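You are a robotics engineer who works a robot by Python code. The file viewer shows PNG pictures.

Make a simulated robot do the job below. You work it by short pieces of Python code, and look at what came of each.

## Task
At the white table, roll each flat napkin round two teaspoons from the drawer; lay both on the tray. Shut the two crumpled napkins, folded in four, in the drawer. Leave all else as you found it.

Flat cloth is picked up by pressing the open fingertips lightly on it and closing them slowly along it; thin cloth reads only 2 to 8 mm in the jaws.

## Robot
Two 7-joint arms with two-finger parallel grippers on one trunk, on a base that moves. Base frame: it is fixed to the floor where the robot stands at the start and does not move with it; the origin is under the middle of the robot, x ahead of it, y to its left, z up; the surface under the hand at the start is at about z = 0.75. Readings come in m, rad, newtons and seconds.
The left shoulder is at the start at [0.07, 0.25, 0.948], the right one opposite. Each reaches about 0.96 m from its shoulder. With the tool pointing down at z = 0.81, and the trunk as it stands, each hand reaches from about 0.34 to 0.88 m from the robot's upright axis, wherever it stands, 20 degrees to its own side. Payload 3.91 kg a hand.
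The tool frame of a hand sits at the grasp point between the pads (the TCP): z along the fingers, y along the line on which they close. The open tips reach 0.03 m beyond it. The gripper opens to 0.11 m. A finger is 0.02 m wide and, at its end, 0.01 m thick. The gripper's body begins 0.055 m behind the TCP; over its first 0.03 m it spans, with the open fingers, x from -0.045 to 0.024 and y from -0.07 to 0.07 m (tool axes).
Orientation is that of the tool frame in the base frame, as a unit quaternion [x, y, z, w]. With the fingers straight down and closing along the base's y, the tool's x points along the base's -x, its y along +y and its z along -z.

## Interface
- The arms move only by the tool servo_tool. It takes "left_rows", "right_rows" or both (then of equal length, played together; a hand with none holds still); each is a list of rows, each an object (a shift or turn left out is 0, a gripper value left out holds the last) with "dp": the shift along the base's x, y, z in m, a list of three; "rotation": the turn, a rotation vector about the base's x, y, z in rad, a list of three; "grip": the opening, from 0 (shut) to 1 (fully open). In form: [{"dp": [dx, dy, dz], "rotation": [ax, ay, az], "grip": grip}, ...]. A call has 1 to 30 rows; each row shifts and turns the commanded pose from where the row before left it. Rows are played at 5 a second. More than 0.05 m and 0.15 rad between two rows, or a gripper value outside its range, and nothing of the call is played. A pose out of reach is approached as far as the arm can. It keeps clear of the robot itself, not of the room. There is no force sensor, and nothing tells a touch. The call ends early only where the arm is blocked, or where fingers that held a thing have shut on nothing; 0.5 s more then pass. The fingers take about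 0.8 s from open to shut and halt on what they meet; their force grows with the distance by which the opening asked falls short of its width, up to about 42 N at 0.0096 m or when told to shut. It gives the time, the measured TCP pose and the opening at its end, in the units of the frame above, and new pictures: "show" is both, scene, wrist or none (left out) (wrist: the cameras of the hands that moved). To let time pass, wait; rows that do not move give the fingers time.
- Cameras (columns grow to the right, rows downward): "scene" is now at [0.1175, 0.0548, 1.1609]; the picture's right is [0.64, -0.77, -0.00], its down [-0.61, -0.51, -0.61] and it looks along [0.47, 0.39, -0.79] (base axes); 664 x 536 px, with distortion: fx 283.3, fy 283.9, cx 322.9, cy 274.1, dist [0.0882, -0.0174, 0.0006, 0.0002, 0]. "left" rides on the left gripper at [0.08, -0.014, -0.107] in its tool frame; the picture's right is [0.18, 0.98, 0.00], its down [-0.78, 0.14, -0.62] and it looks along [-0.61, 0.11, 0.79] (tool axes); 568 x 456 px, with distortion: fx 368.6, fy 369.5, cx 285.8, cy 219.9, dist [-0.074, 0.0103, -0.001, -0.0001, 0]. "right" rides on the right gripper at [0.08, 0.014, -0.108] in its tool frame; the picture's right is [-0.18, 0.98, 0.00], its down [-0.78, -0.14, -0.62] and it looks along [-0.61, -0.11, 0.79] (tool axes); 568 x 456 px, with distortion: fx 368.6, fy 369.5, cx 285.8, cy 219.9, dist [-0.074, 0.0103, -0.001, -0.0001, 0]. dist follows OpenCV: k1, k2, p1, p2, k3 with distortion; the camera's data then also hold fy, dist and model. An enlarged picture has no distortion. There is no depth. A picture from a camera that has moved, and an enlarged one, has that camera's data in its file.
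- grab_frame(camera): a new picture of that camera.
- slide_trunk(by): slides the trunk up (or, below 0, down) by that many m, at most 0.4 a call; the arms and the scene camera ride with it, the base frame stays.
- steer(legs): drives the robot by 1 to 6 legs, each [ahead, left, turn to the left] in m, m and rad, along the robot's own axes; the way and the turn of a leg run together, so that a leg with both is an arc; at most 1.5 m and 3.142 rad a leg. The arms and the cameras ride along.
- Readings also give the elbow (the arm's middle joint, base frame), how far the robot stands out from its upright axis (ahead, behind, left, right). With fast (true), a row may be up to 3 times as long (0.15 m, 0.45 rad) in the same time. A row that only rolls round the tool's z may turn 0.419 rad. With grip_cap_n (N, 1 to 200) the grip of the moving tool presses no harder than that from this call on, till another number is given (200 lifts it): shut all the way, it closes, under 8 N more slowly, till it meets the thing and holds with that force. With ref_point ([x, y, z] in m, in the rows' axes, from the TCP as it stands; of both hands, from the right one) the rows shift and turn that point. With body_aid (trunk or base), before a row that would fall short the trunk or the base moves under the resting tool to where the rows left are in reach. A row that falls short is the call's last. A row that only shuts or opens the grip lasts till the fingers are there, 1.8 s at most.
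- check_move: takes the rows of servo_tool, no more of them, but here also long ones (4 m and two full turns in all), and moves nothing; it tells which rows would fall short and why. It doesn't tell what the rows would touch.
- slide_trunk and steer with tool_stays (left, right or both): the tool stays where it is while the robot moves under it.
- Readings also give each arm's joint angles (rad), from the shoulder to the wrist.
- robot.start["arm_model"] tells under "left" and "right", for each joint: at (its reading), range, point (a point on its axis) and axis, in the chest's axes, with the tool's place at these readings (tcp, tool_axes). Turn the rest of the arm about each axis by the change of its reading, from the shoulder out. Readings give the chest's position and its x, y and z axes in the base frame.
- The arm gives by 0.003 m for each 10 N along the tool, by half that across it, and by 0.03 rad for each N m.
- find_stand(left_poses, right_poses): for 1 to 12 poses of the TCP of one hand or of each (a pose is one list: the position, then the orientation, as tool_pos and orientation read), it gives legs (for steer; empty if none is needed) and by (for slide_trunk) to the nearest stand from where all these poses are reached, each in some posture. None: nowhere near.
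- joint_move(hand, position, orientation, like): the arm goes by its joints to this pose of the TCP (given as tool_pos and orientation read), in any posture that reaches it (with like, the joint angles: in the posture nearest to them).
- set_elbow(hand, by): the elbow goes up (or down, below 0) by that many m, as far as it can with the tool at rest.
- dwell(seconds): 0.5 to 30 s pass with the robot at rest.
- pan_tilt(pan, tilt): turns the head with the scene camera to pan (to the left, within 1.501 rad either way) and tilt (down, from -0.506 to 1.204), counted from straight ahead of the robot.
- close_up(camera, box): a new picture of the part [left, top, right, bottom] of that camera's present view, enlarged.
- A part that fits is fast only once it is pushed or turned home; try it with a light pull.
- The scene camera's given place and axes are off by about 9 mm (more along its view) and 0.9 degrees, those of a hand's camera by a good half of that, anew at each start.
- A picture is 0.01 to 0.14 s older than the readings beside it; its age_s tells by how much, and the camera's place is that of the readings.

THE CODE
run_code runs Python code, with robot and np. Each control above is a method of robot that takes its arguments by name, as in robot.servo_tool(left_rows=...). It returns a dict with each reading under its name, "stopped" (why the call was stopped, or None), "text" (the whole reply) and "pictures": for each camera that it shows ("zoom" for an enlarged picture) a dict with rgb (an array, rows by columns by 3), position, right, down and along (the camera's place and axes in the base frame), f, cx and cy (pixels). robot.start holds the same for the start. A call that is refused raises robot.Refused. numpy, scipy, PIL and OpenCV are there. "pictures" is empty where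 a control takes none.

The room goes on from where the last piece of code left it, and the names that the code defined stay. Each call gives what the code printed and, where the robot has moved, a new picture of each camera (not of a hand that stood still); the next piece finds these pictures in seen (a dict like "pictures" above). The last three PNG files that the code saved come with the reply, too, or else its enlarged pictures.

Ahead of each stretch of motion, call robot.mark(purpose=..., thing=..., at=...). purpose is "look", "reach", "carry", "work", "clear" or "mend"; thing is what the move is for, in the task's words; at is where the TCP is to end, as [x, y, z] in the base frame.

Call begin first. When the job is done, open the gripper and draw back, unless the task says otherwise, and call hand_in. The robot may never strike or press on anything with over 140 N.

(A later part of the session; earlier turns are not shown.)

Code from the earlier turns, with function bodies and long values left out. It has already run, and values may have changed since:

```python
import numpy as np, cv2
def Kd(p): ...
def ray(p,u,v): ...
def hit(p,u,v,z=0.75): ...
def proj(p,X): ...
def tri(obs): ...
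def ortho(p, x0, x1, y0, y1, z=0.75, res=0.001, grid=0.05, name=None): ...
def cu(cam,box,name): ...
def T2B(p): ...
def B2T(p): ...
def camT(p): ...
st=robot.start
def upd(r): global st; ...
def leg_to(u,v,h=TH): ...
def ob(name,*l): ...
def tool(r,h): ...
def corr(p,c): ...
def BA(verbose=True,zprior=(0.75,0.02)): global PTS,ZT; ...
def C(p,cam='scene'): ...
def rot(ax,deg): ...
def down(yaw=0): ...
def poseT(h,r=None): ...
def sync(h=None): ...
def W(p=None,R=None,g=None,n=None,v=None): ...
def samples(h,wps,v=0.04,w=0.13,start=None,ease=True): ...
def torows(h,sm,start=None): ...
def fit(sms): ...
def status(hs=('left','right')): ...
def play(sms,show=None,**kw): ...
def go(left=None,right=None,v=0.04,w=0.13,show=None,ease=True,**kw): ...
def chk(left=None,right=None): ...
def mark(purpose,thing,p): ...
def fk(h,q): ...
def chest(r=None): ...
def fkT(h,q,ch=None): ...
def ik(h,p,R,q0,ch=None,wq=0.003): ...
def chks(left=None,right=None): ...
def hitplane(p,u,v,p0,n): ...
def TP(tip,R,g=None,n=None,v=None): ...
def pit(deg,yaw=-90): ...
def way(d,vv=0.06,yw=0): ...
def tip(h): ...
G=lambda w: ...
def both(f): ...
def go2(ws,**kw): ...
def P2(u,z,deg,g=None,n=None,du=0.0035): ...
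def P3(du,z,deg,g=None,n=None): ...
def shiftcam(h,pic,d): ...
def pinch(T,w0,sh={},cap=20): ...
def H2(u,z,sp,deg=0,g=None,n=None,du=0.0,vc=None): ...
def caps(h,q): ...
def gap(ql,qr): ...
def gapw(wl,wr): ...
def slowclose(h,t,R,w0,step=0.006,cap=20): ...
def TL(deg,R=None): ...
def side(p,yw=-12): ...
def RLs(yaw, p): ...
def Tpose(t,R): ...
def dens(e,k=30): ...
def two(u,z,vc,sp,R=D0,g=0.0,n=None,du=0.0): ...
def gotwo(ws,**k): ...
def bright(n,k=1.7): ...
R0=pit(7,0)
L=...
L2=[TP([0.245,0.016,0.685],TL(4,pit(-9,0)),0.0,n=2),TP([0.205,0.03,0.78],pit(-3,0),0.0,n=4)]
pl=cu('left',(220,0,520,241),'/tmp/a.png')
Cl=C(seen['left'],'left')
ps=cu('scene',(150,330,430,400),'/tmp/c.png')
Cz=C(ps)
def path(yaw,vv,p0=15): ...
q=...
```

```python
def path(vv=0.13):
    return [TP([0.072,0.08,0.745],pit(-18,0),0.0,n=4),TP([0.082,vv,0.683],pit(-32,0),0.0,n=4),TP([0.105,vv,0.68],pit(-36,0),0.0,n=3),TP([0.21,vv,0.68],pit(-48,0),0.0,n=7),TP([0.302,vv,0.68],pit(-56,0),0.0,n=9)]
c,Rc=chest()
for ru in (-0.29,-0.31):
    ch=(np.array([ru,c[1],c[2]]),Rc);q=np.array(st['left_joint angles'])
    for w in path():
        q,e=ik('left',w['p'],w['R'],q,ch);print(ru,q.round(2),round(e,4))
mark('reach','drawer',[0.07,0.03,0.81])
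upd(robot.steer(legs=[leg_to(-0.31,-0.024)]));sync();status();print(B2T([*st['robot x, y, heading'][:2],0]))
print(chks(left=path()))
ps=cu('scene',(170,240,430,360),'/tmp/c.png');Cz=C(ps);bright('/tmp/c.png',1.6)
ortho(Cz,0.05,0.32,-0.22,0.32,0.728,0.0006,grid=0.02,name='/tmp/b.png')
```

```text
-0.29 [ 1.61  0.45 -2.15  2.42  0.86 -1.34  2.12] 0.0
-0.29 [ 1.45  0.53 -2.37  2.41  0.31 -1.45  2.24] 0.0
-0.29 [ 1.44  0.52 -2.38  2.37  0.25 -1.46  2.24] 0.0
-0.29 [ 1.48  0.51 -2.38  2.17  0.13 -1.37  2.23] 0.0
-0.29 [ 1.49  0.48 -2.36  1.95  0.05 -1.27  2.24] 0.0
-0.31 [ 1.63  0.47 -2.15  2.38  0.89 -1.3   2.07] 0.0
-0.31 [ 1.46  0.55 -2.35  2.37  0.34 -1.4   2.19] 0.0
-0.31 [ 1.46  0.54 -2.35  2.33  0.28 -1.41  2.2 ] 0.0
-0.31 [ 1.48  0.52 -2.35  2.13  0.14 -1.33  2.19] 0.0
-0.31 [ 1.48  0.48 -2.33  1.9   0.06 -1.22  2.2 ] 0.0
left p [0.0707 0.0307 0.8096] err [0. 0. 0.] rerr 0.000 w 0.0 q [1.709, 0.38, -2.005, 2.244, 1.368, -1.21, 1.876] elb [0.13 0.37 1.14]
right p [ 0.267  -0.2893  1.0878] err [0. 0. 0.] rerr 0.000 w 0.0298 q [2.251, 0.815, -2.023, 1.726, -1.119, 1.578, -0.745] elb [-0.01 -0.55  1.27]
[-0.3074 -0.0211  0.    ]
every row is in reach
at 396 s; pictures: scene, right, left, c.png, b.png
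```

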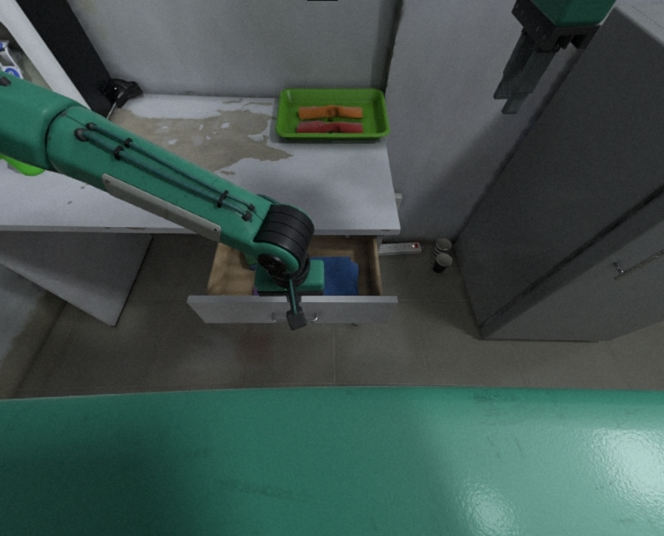

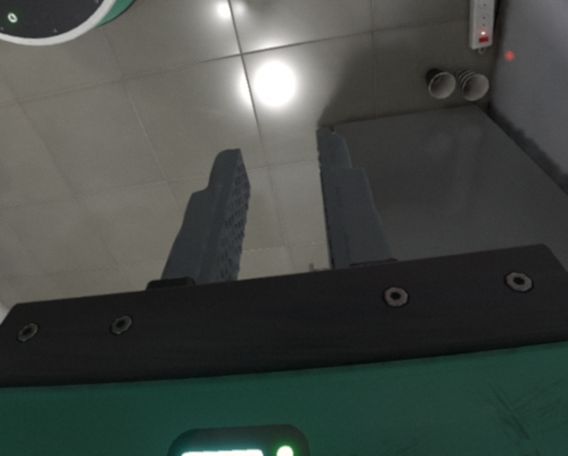

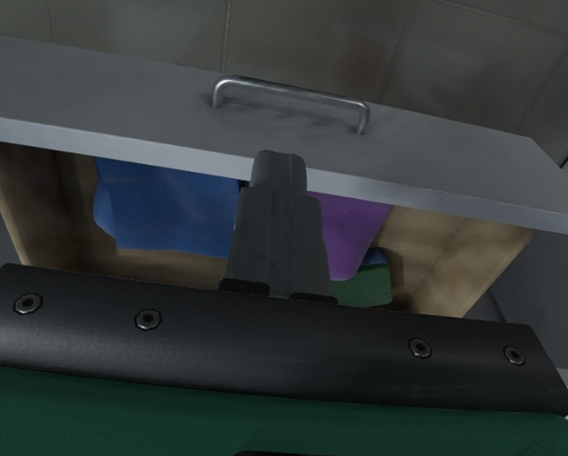

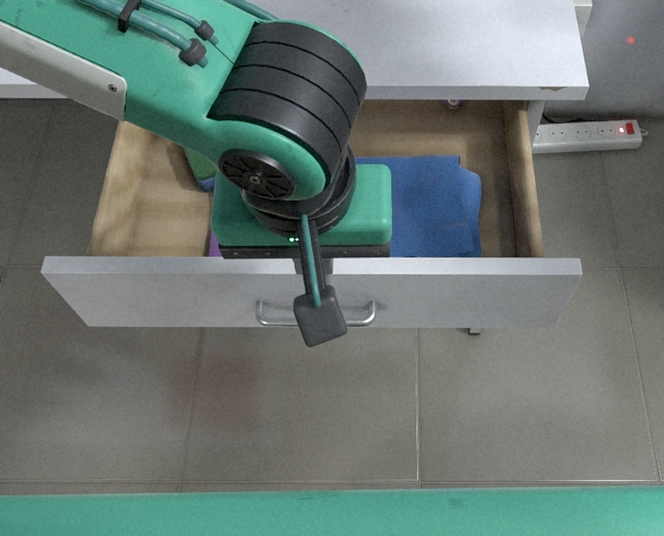

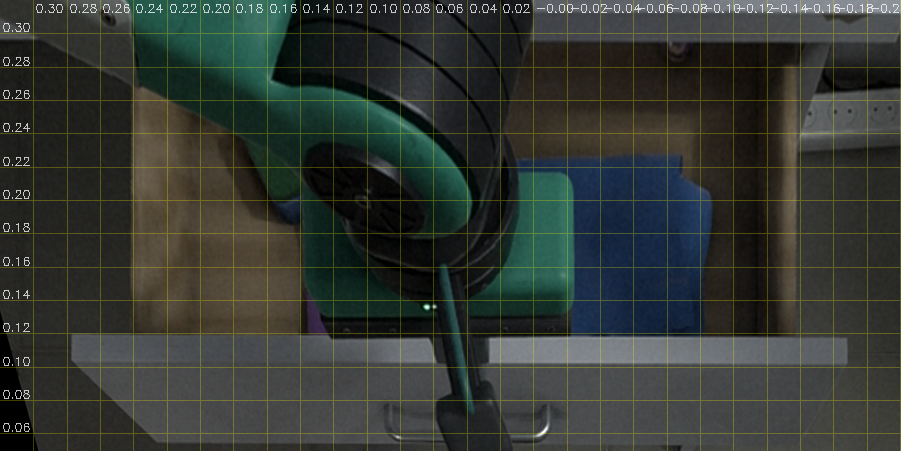

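```python
P=path(0.135)
mark('work','drawer',[0.28,0.135,0.697])
P[2]=TP([0.10,0.135,0.68],pit(-36,0),0.0,n=3);P[3]['n']=9;P[4]=TP([0.296,0.135,0.68],pit(-56,0),0.0,n=9)
r=go(left=P+[TP([0.304,0.135,0.68],pit(-56,0),0.0,n=3)])
print(tip('left'))
ps=cu('scene',(180,190,420,310),'/tmp/c.png');Cz=C(ps);bright('/tmp/c.png',1.6)
```

```text
left p [0.2761 0.1348 0.6976] err [-0.0031 -0.0002  0.0008] rerr 0.004 w 0.0 q [1.344, 0.592, -2.149, 1.93, 0.009, -1.237, 2.026] elb [0.08 0.44 1.01]
[0.3009 0.1347 0.6808]
at 403 s; pictures: scene, right, left, c.png
```

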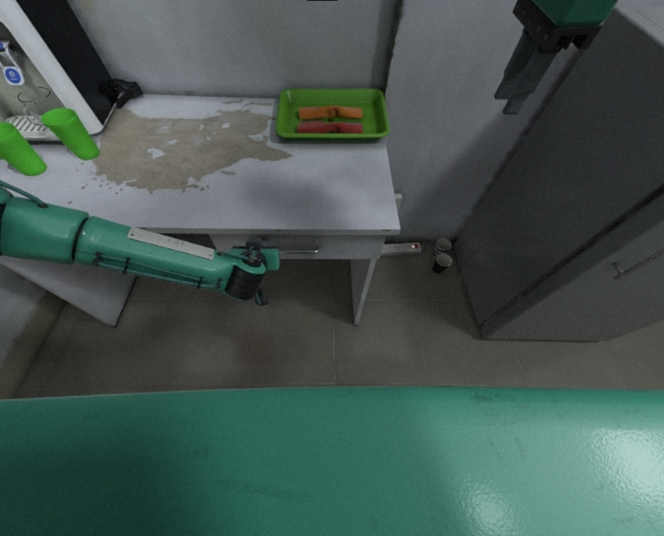

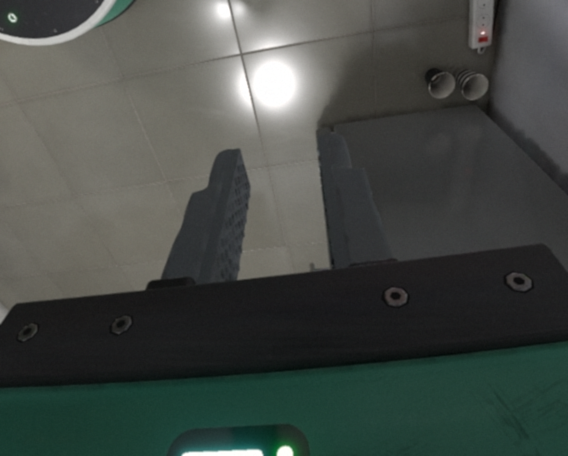

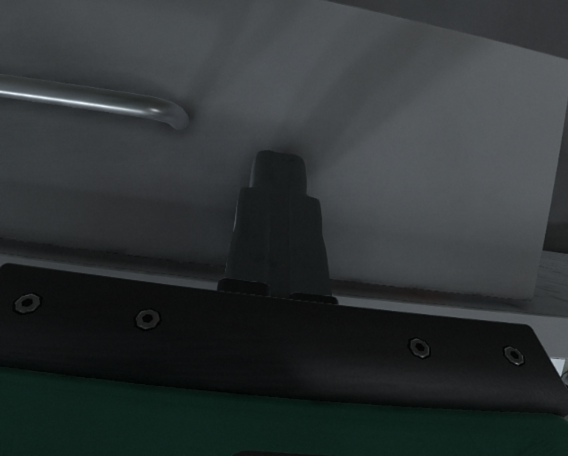

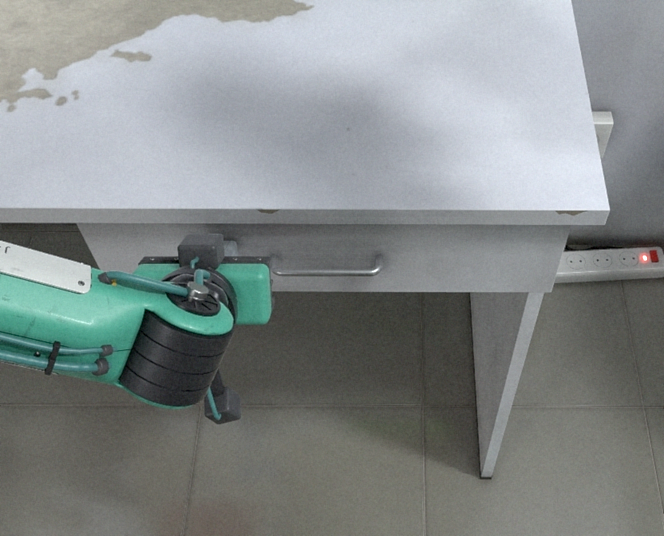

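```python
Rd=pit(-56,0)
go(left=[TP([0.309,0.135,0.68],Rd,0.0,n=2)]);t1=tip('left');print(t1)
if 0.309-t1[0]<0.005:
    go(left=[TP([0.314,0.135,0.68],Rd,0.0,n=2)]);t1=tip('left');print(t1)
ps=cu('scene',(250,215,410,295),'/tmp/c.png');Cz=C(ps);bright('/tmp/c.png',1.8)
```

```text
left p [0.2815 0.1345 0.6976] err [-0.0026 -0.0005  0.0008] rerr 0.004 w 0.0 q [1.346, 0.59, -2.142, 1.916, 0.016, -1.227, 2.021] elb [0.09 0.44 1.01]
[0.3064 0.1345 0.6808]
left p [0.2866 0.1345 0.6976] err [-0.0025 -0.0005  0.0008] rerr 0.005 w 0.0 q [1.346, 0.586, -2.138, 1.902, 0.017, -1.215, 2.018] elb [0.09 0.44 1.01]
[0.3115 0.1345 0.6809]
at 405 s; pictures: scene, left, c.png
```

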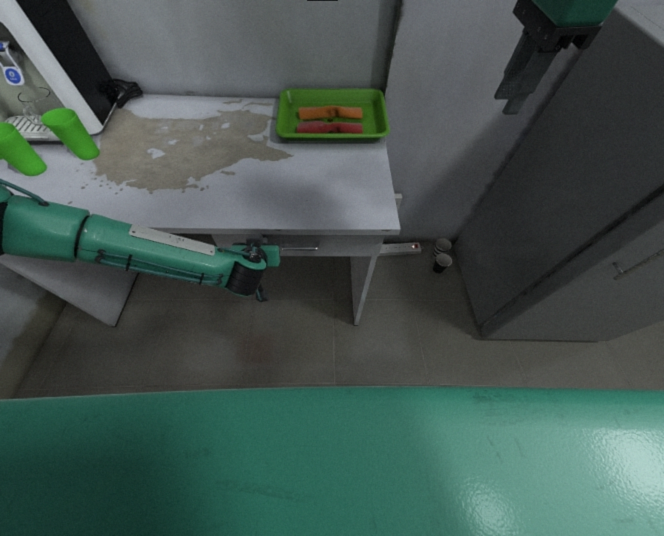

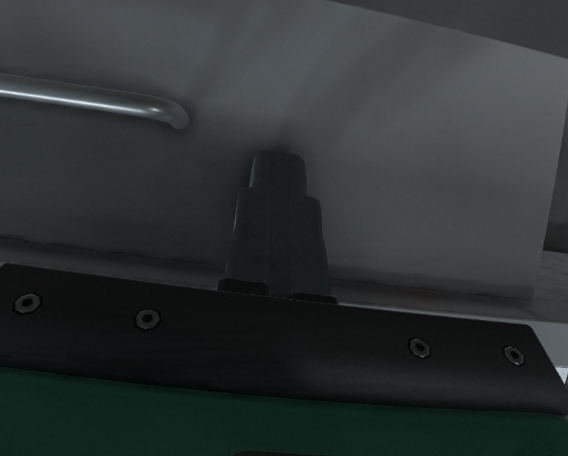

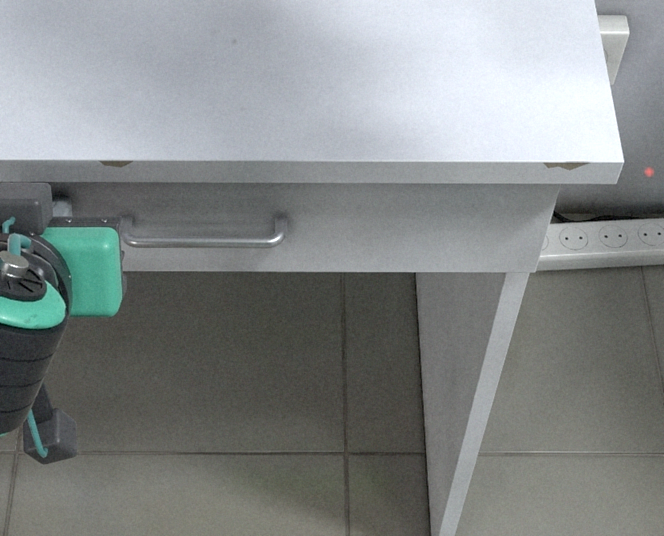

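```python
uu=0.314
for i in range(4):
    uu+=0.005
    go(left=[TP([uu,0.135,0.68],Rd,0.0,n=1)]);t1=tip('left');print(uu,t1)
    if uu-t1[0]>0.0045: break
Cl=C(robot.grab_frame(camera='left')['pictures']['left'],'left')
ps=cu('scene',(250,215,410,295),'/tmp/c.png');Cz=C(ps);bright('/tmp/c.png',1.8)
```

```text
left p [0.2867 0.1345 0.6975] err [-0.0074 -0.0005  0.0007] rerr 0.007 w 0.0 q [1.346, 0.588, -2.135, 1.899, 0.023, -1.204, 2.012] elb [0.09 0.44 1.01]
0.319 [0.3115 0.1344 0.6806]
at 405 s; pictures: scene, c.png
```

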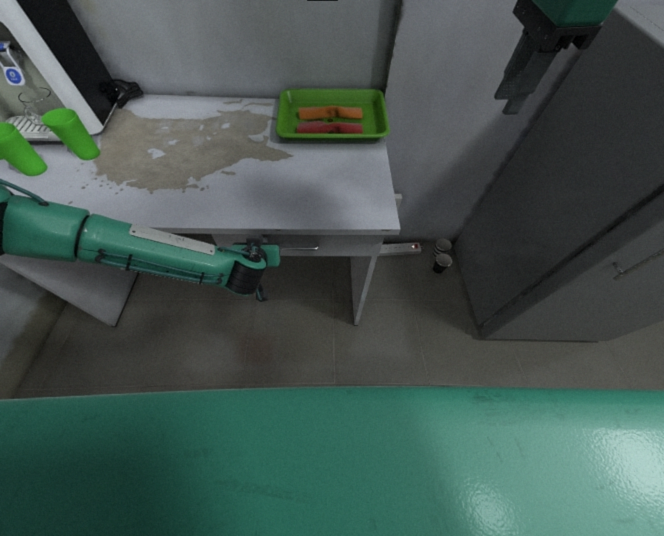

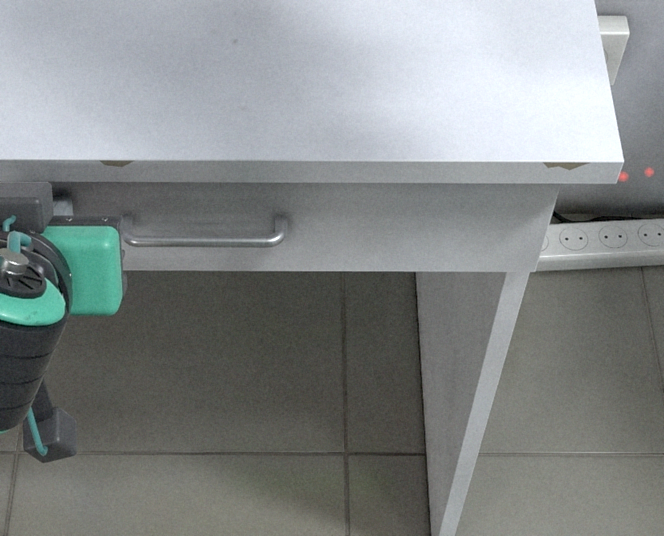

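```python
mark('clear','drawer',[0.13,0.26,0.85])
L=[TP([0.285,0.135,0.685],Rd,0.0,n=2),TP([0.21,0.18,0.74],pit(-45,0),0.6,n=4),TP([0.15,0.26,0.82],pit(-25,0),1.0,n=5)]
pr,Rr_=poseT('right')
Rr=[W(pr,Rr_,1.0,n=11)]
print(chks(left=L))
r=go(left=L,right=Rr,grip_cap_n=200)
ps=cu('scene',(200,215,410,295),'/tmp/a.png');Cz=C(ps);bright('/tmp/a.png',1.8)
print('bar',hit(Cz,240,104,0.666))
ps=cu('scene',(272,80,396,150),'/tmp/b.png');bright('/tmp/b.png',1.3)
ps=cu('scene',(0,40,260,250),'/tmp/c.png');bright('/tmp/c.png',1.3)
```

```text
every row is in reach
left p [0.1358 0.2603 0.848 ] err [-0.0015  0.0003  0.0008] rerr 0.010 w 0.1095 q [1.803, 1.166, -2.112, 2.431, 0.927, -1.175, 1.407] elb [-0.08  0.59  1.13]
right p [ 0.2591 -0.2887  1.0915] err [-0.0029  0.0008  0.0011] rerr 0.006 w 0.11 q [2.26, 0.826, -2.023, 1.745, -1.119, 1.573, -0.737] elb [-0.01 -0.55  1.27]
bar [0.4703 0.1204 0.666 ]
at 408 s; pictures: scene, right, left, a.png, b.png, c.png
```

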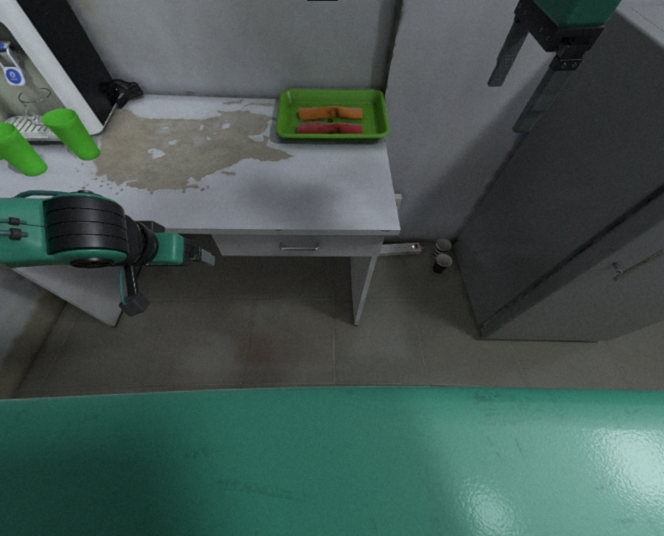

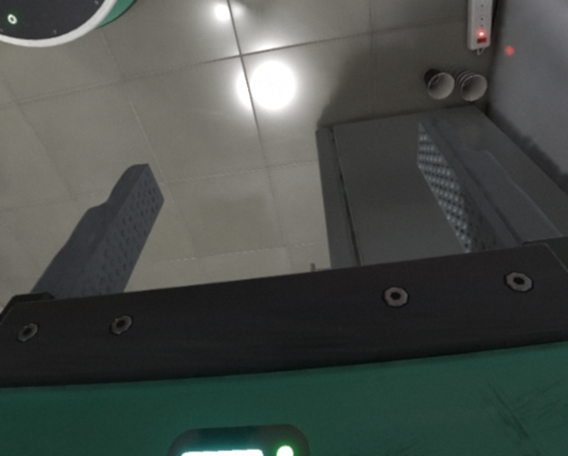

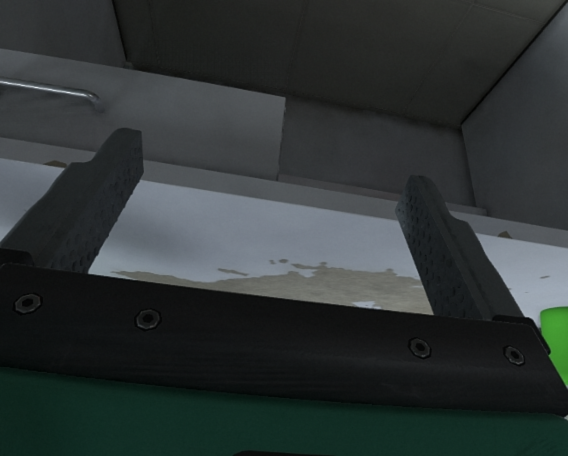

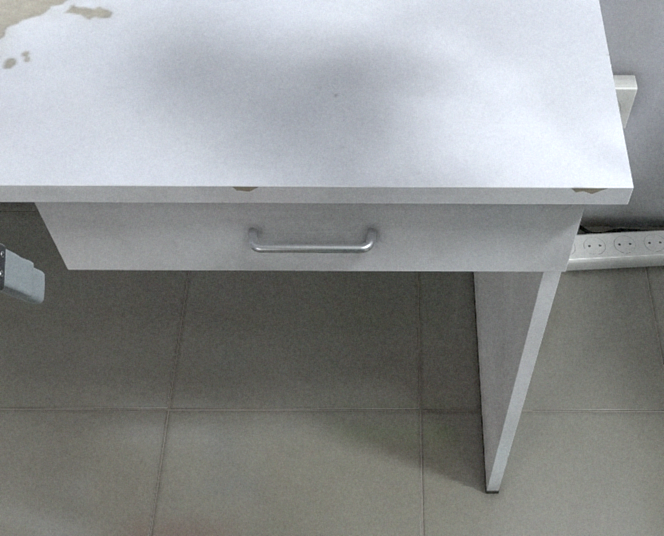

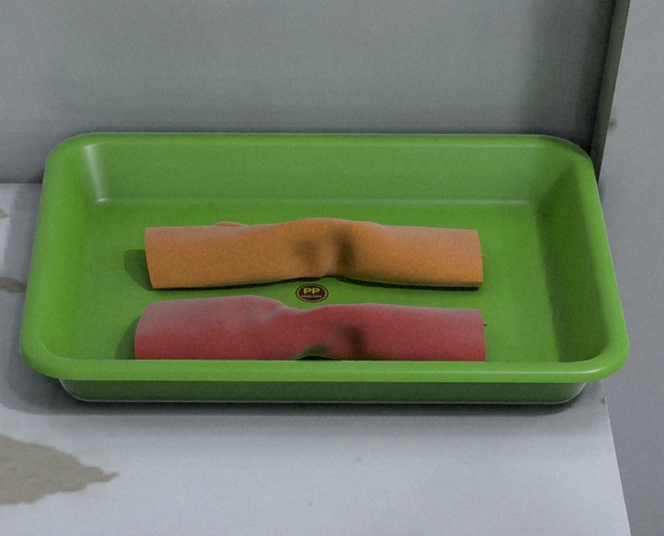

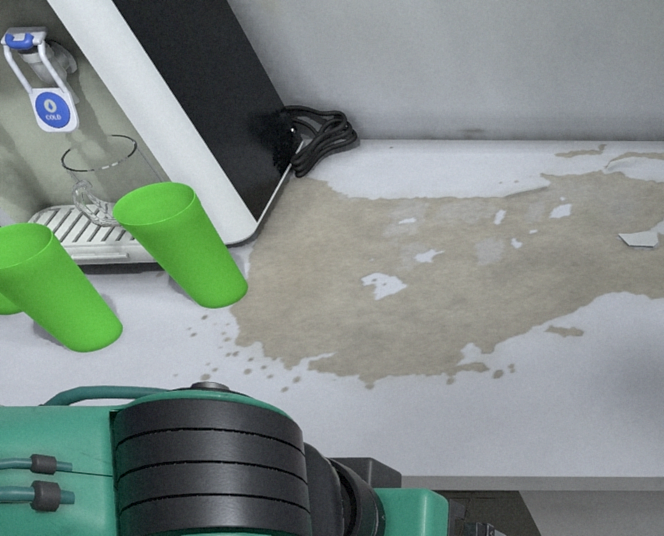

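```python
print('bar',hit(Cz,312,248,0.666),'table edge',hit(Cz,312,187,0.751))
```

```text
bar [0.2959 0.0434 0.666 ] table edge [0.2921 0.0377 0.751 ]
at 408 s; pictures: none, as the robot has not moved
```

Request:
hand_in()

```text
Handed in.
```

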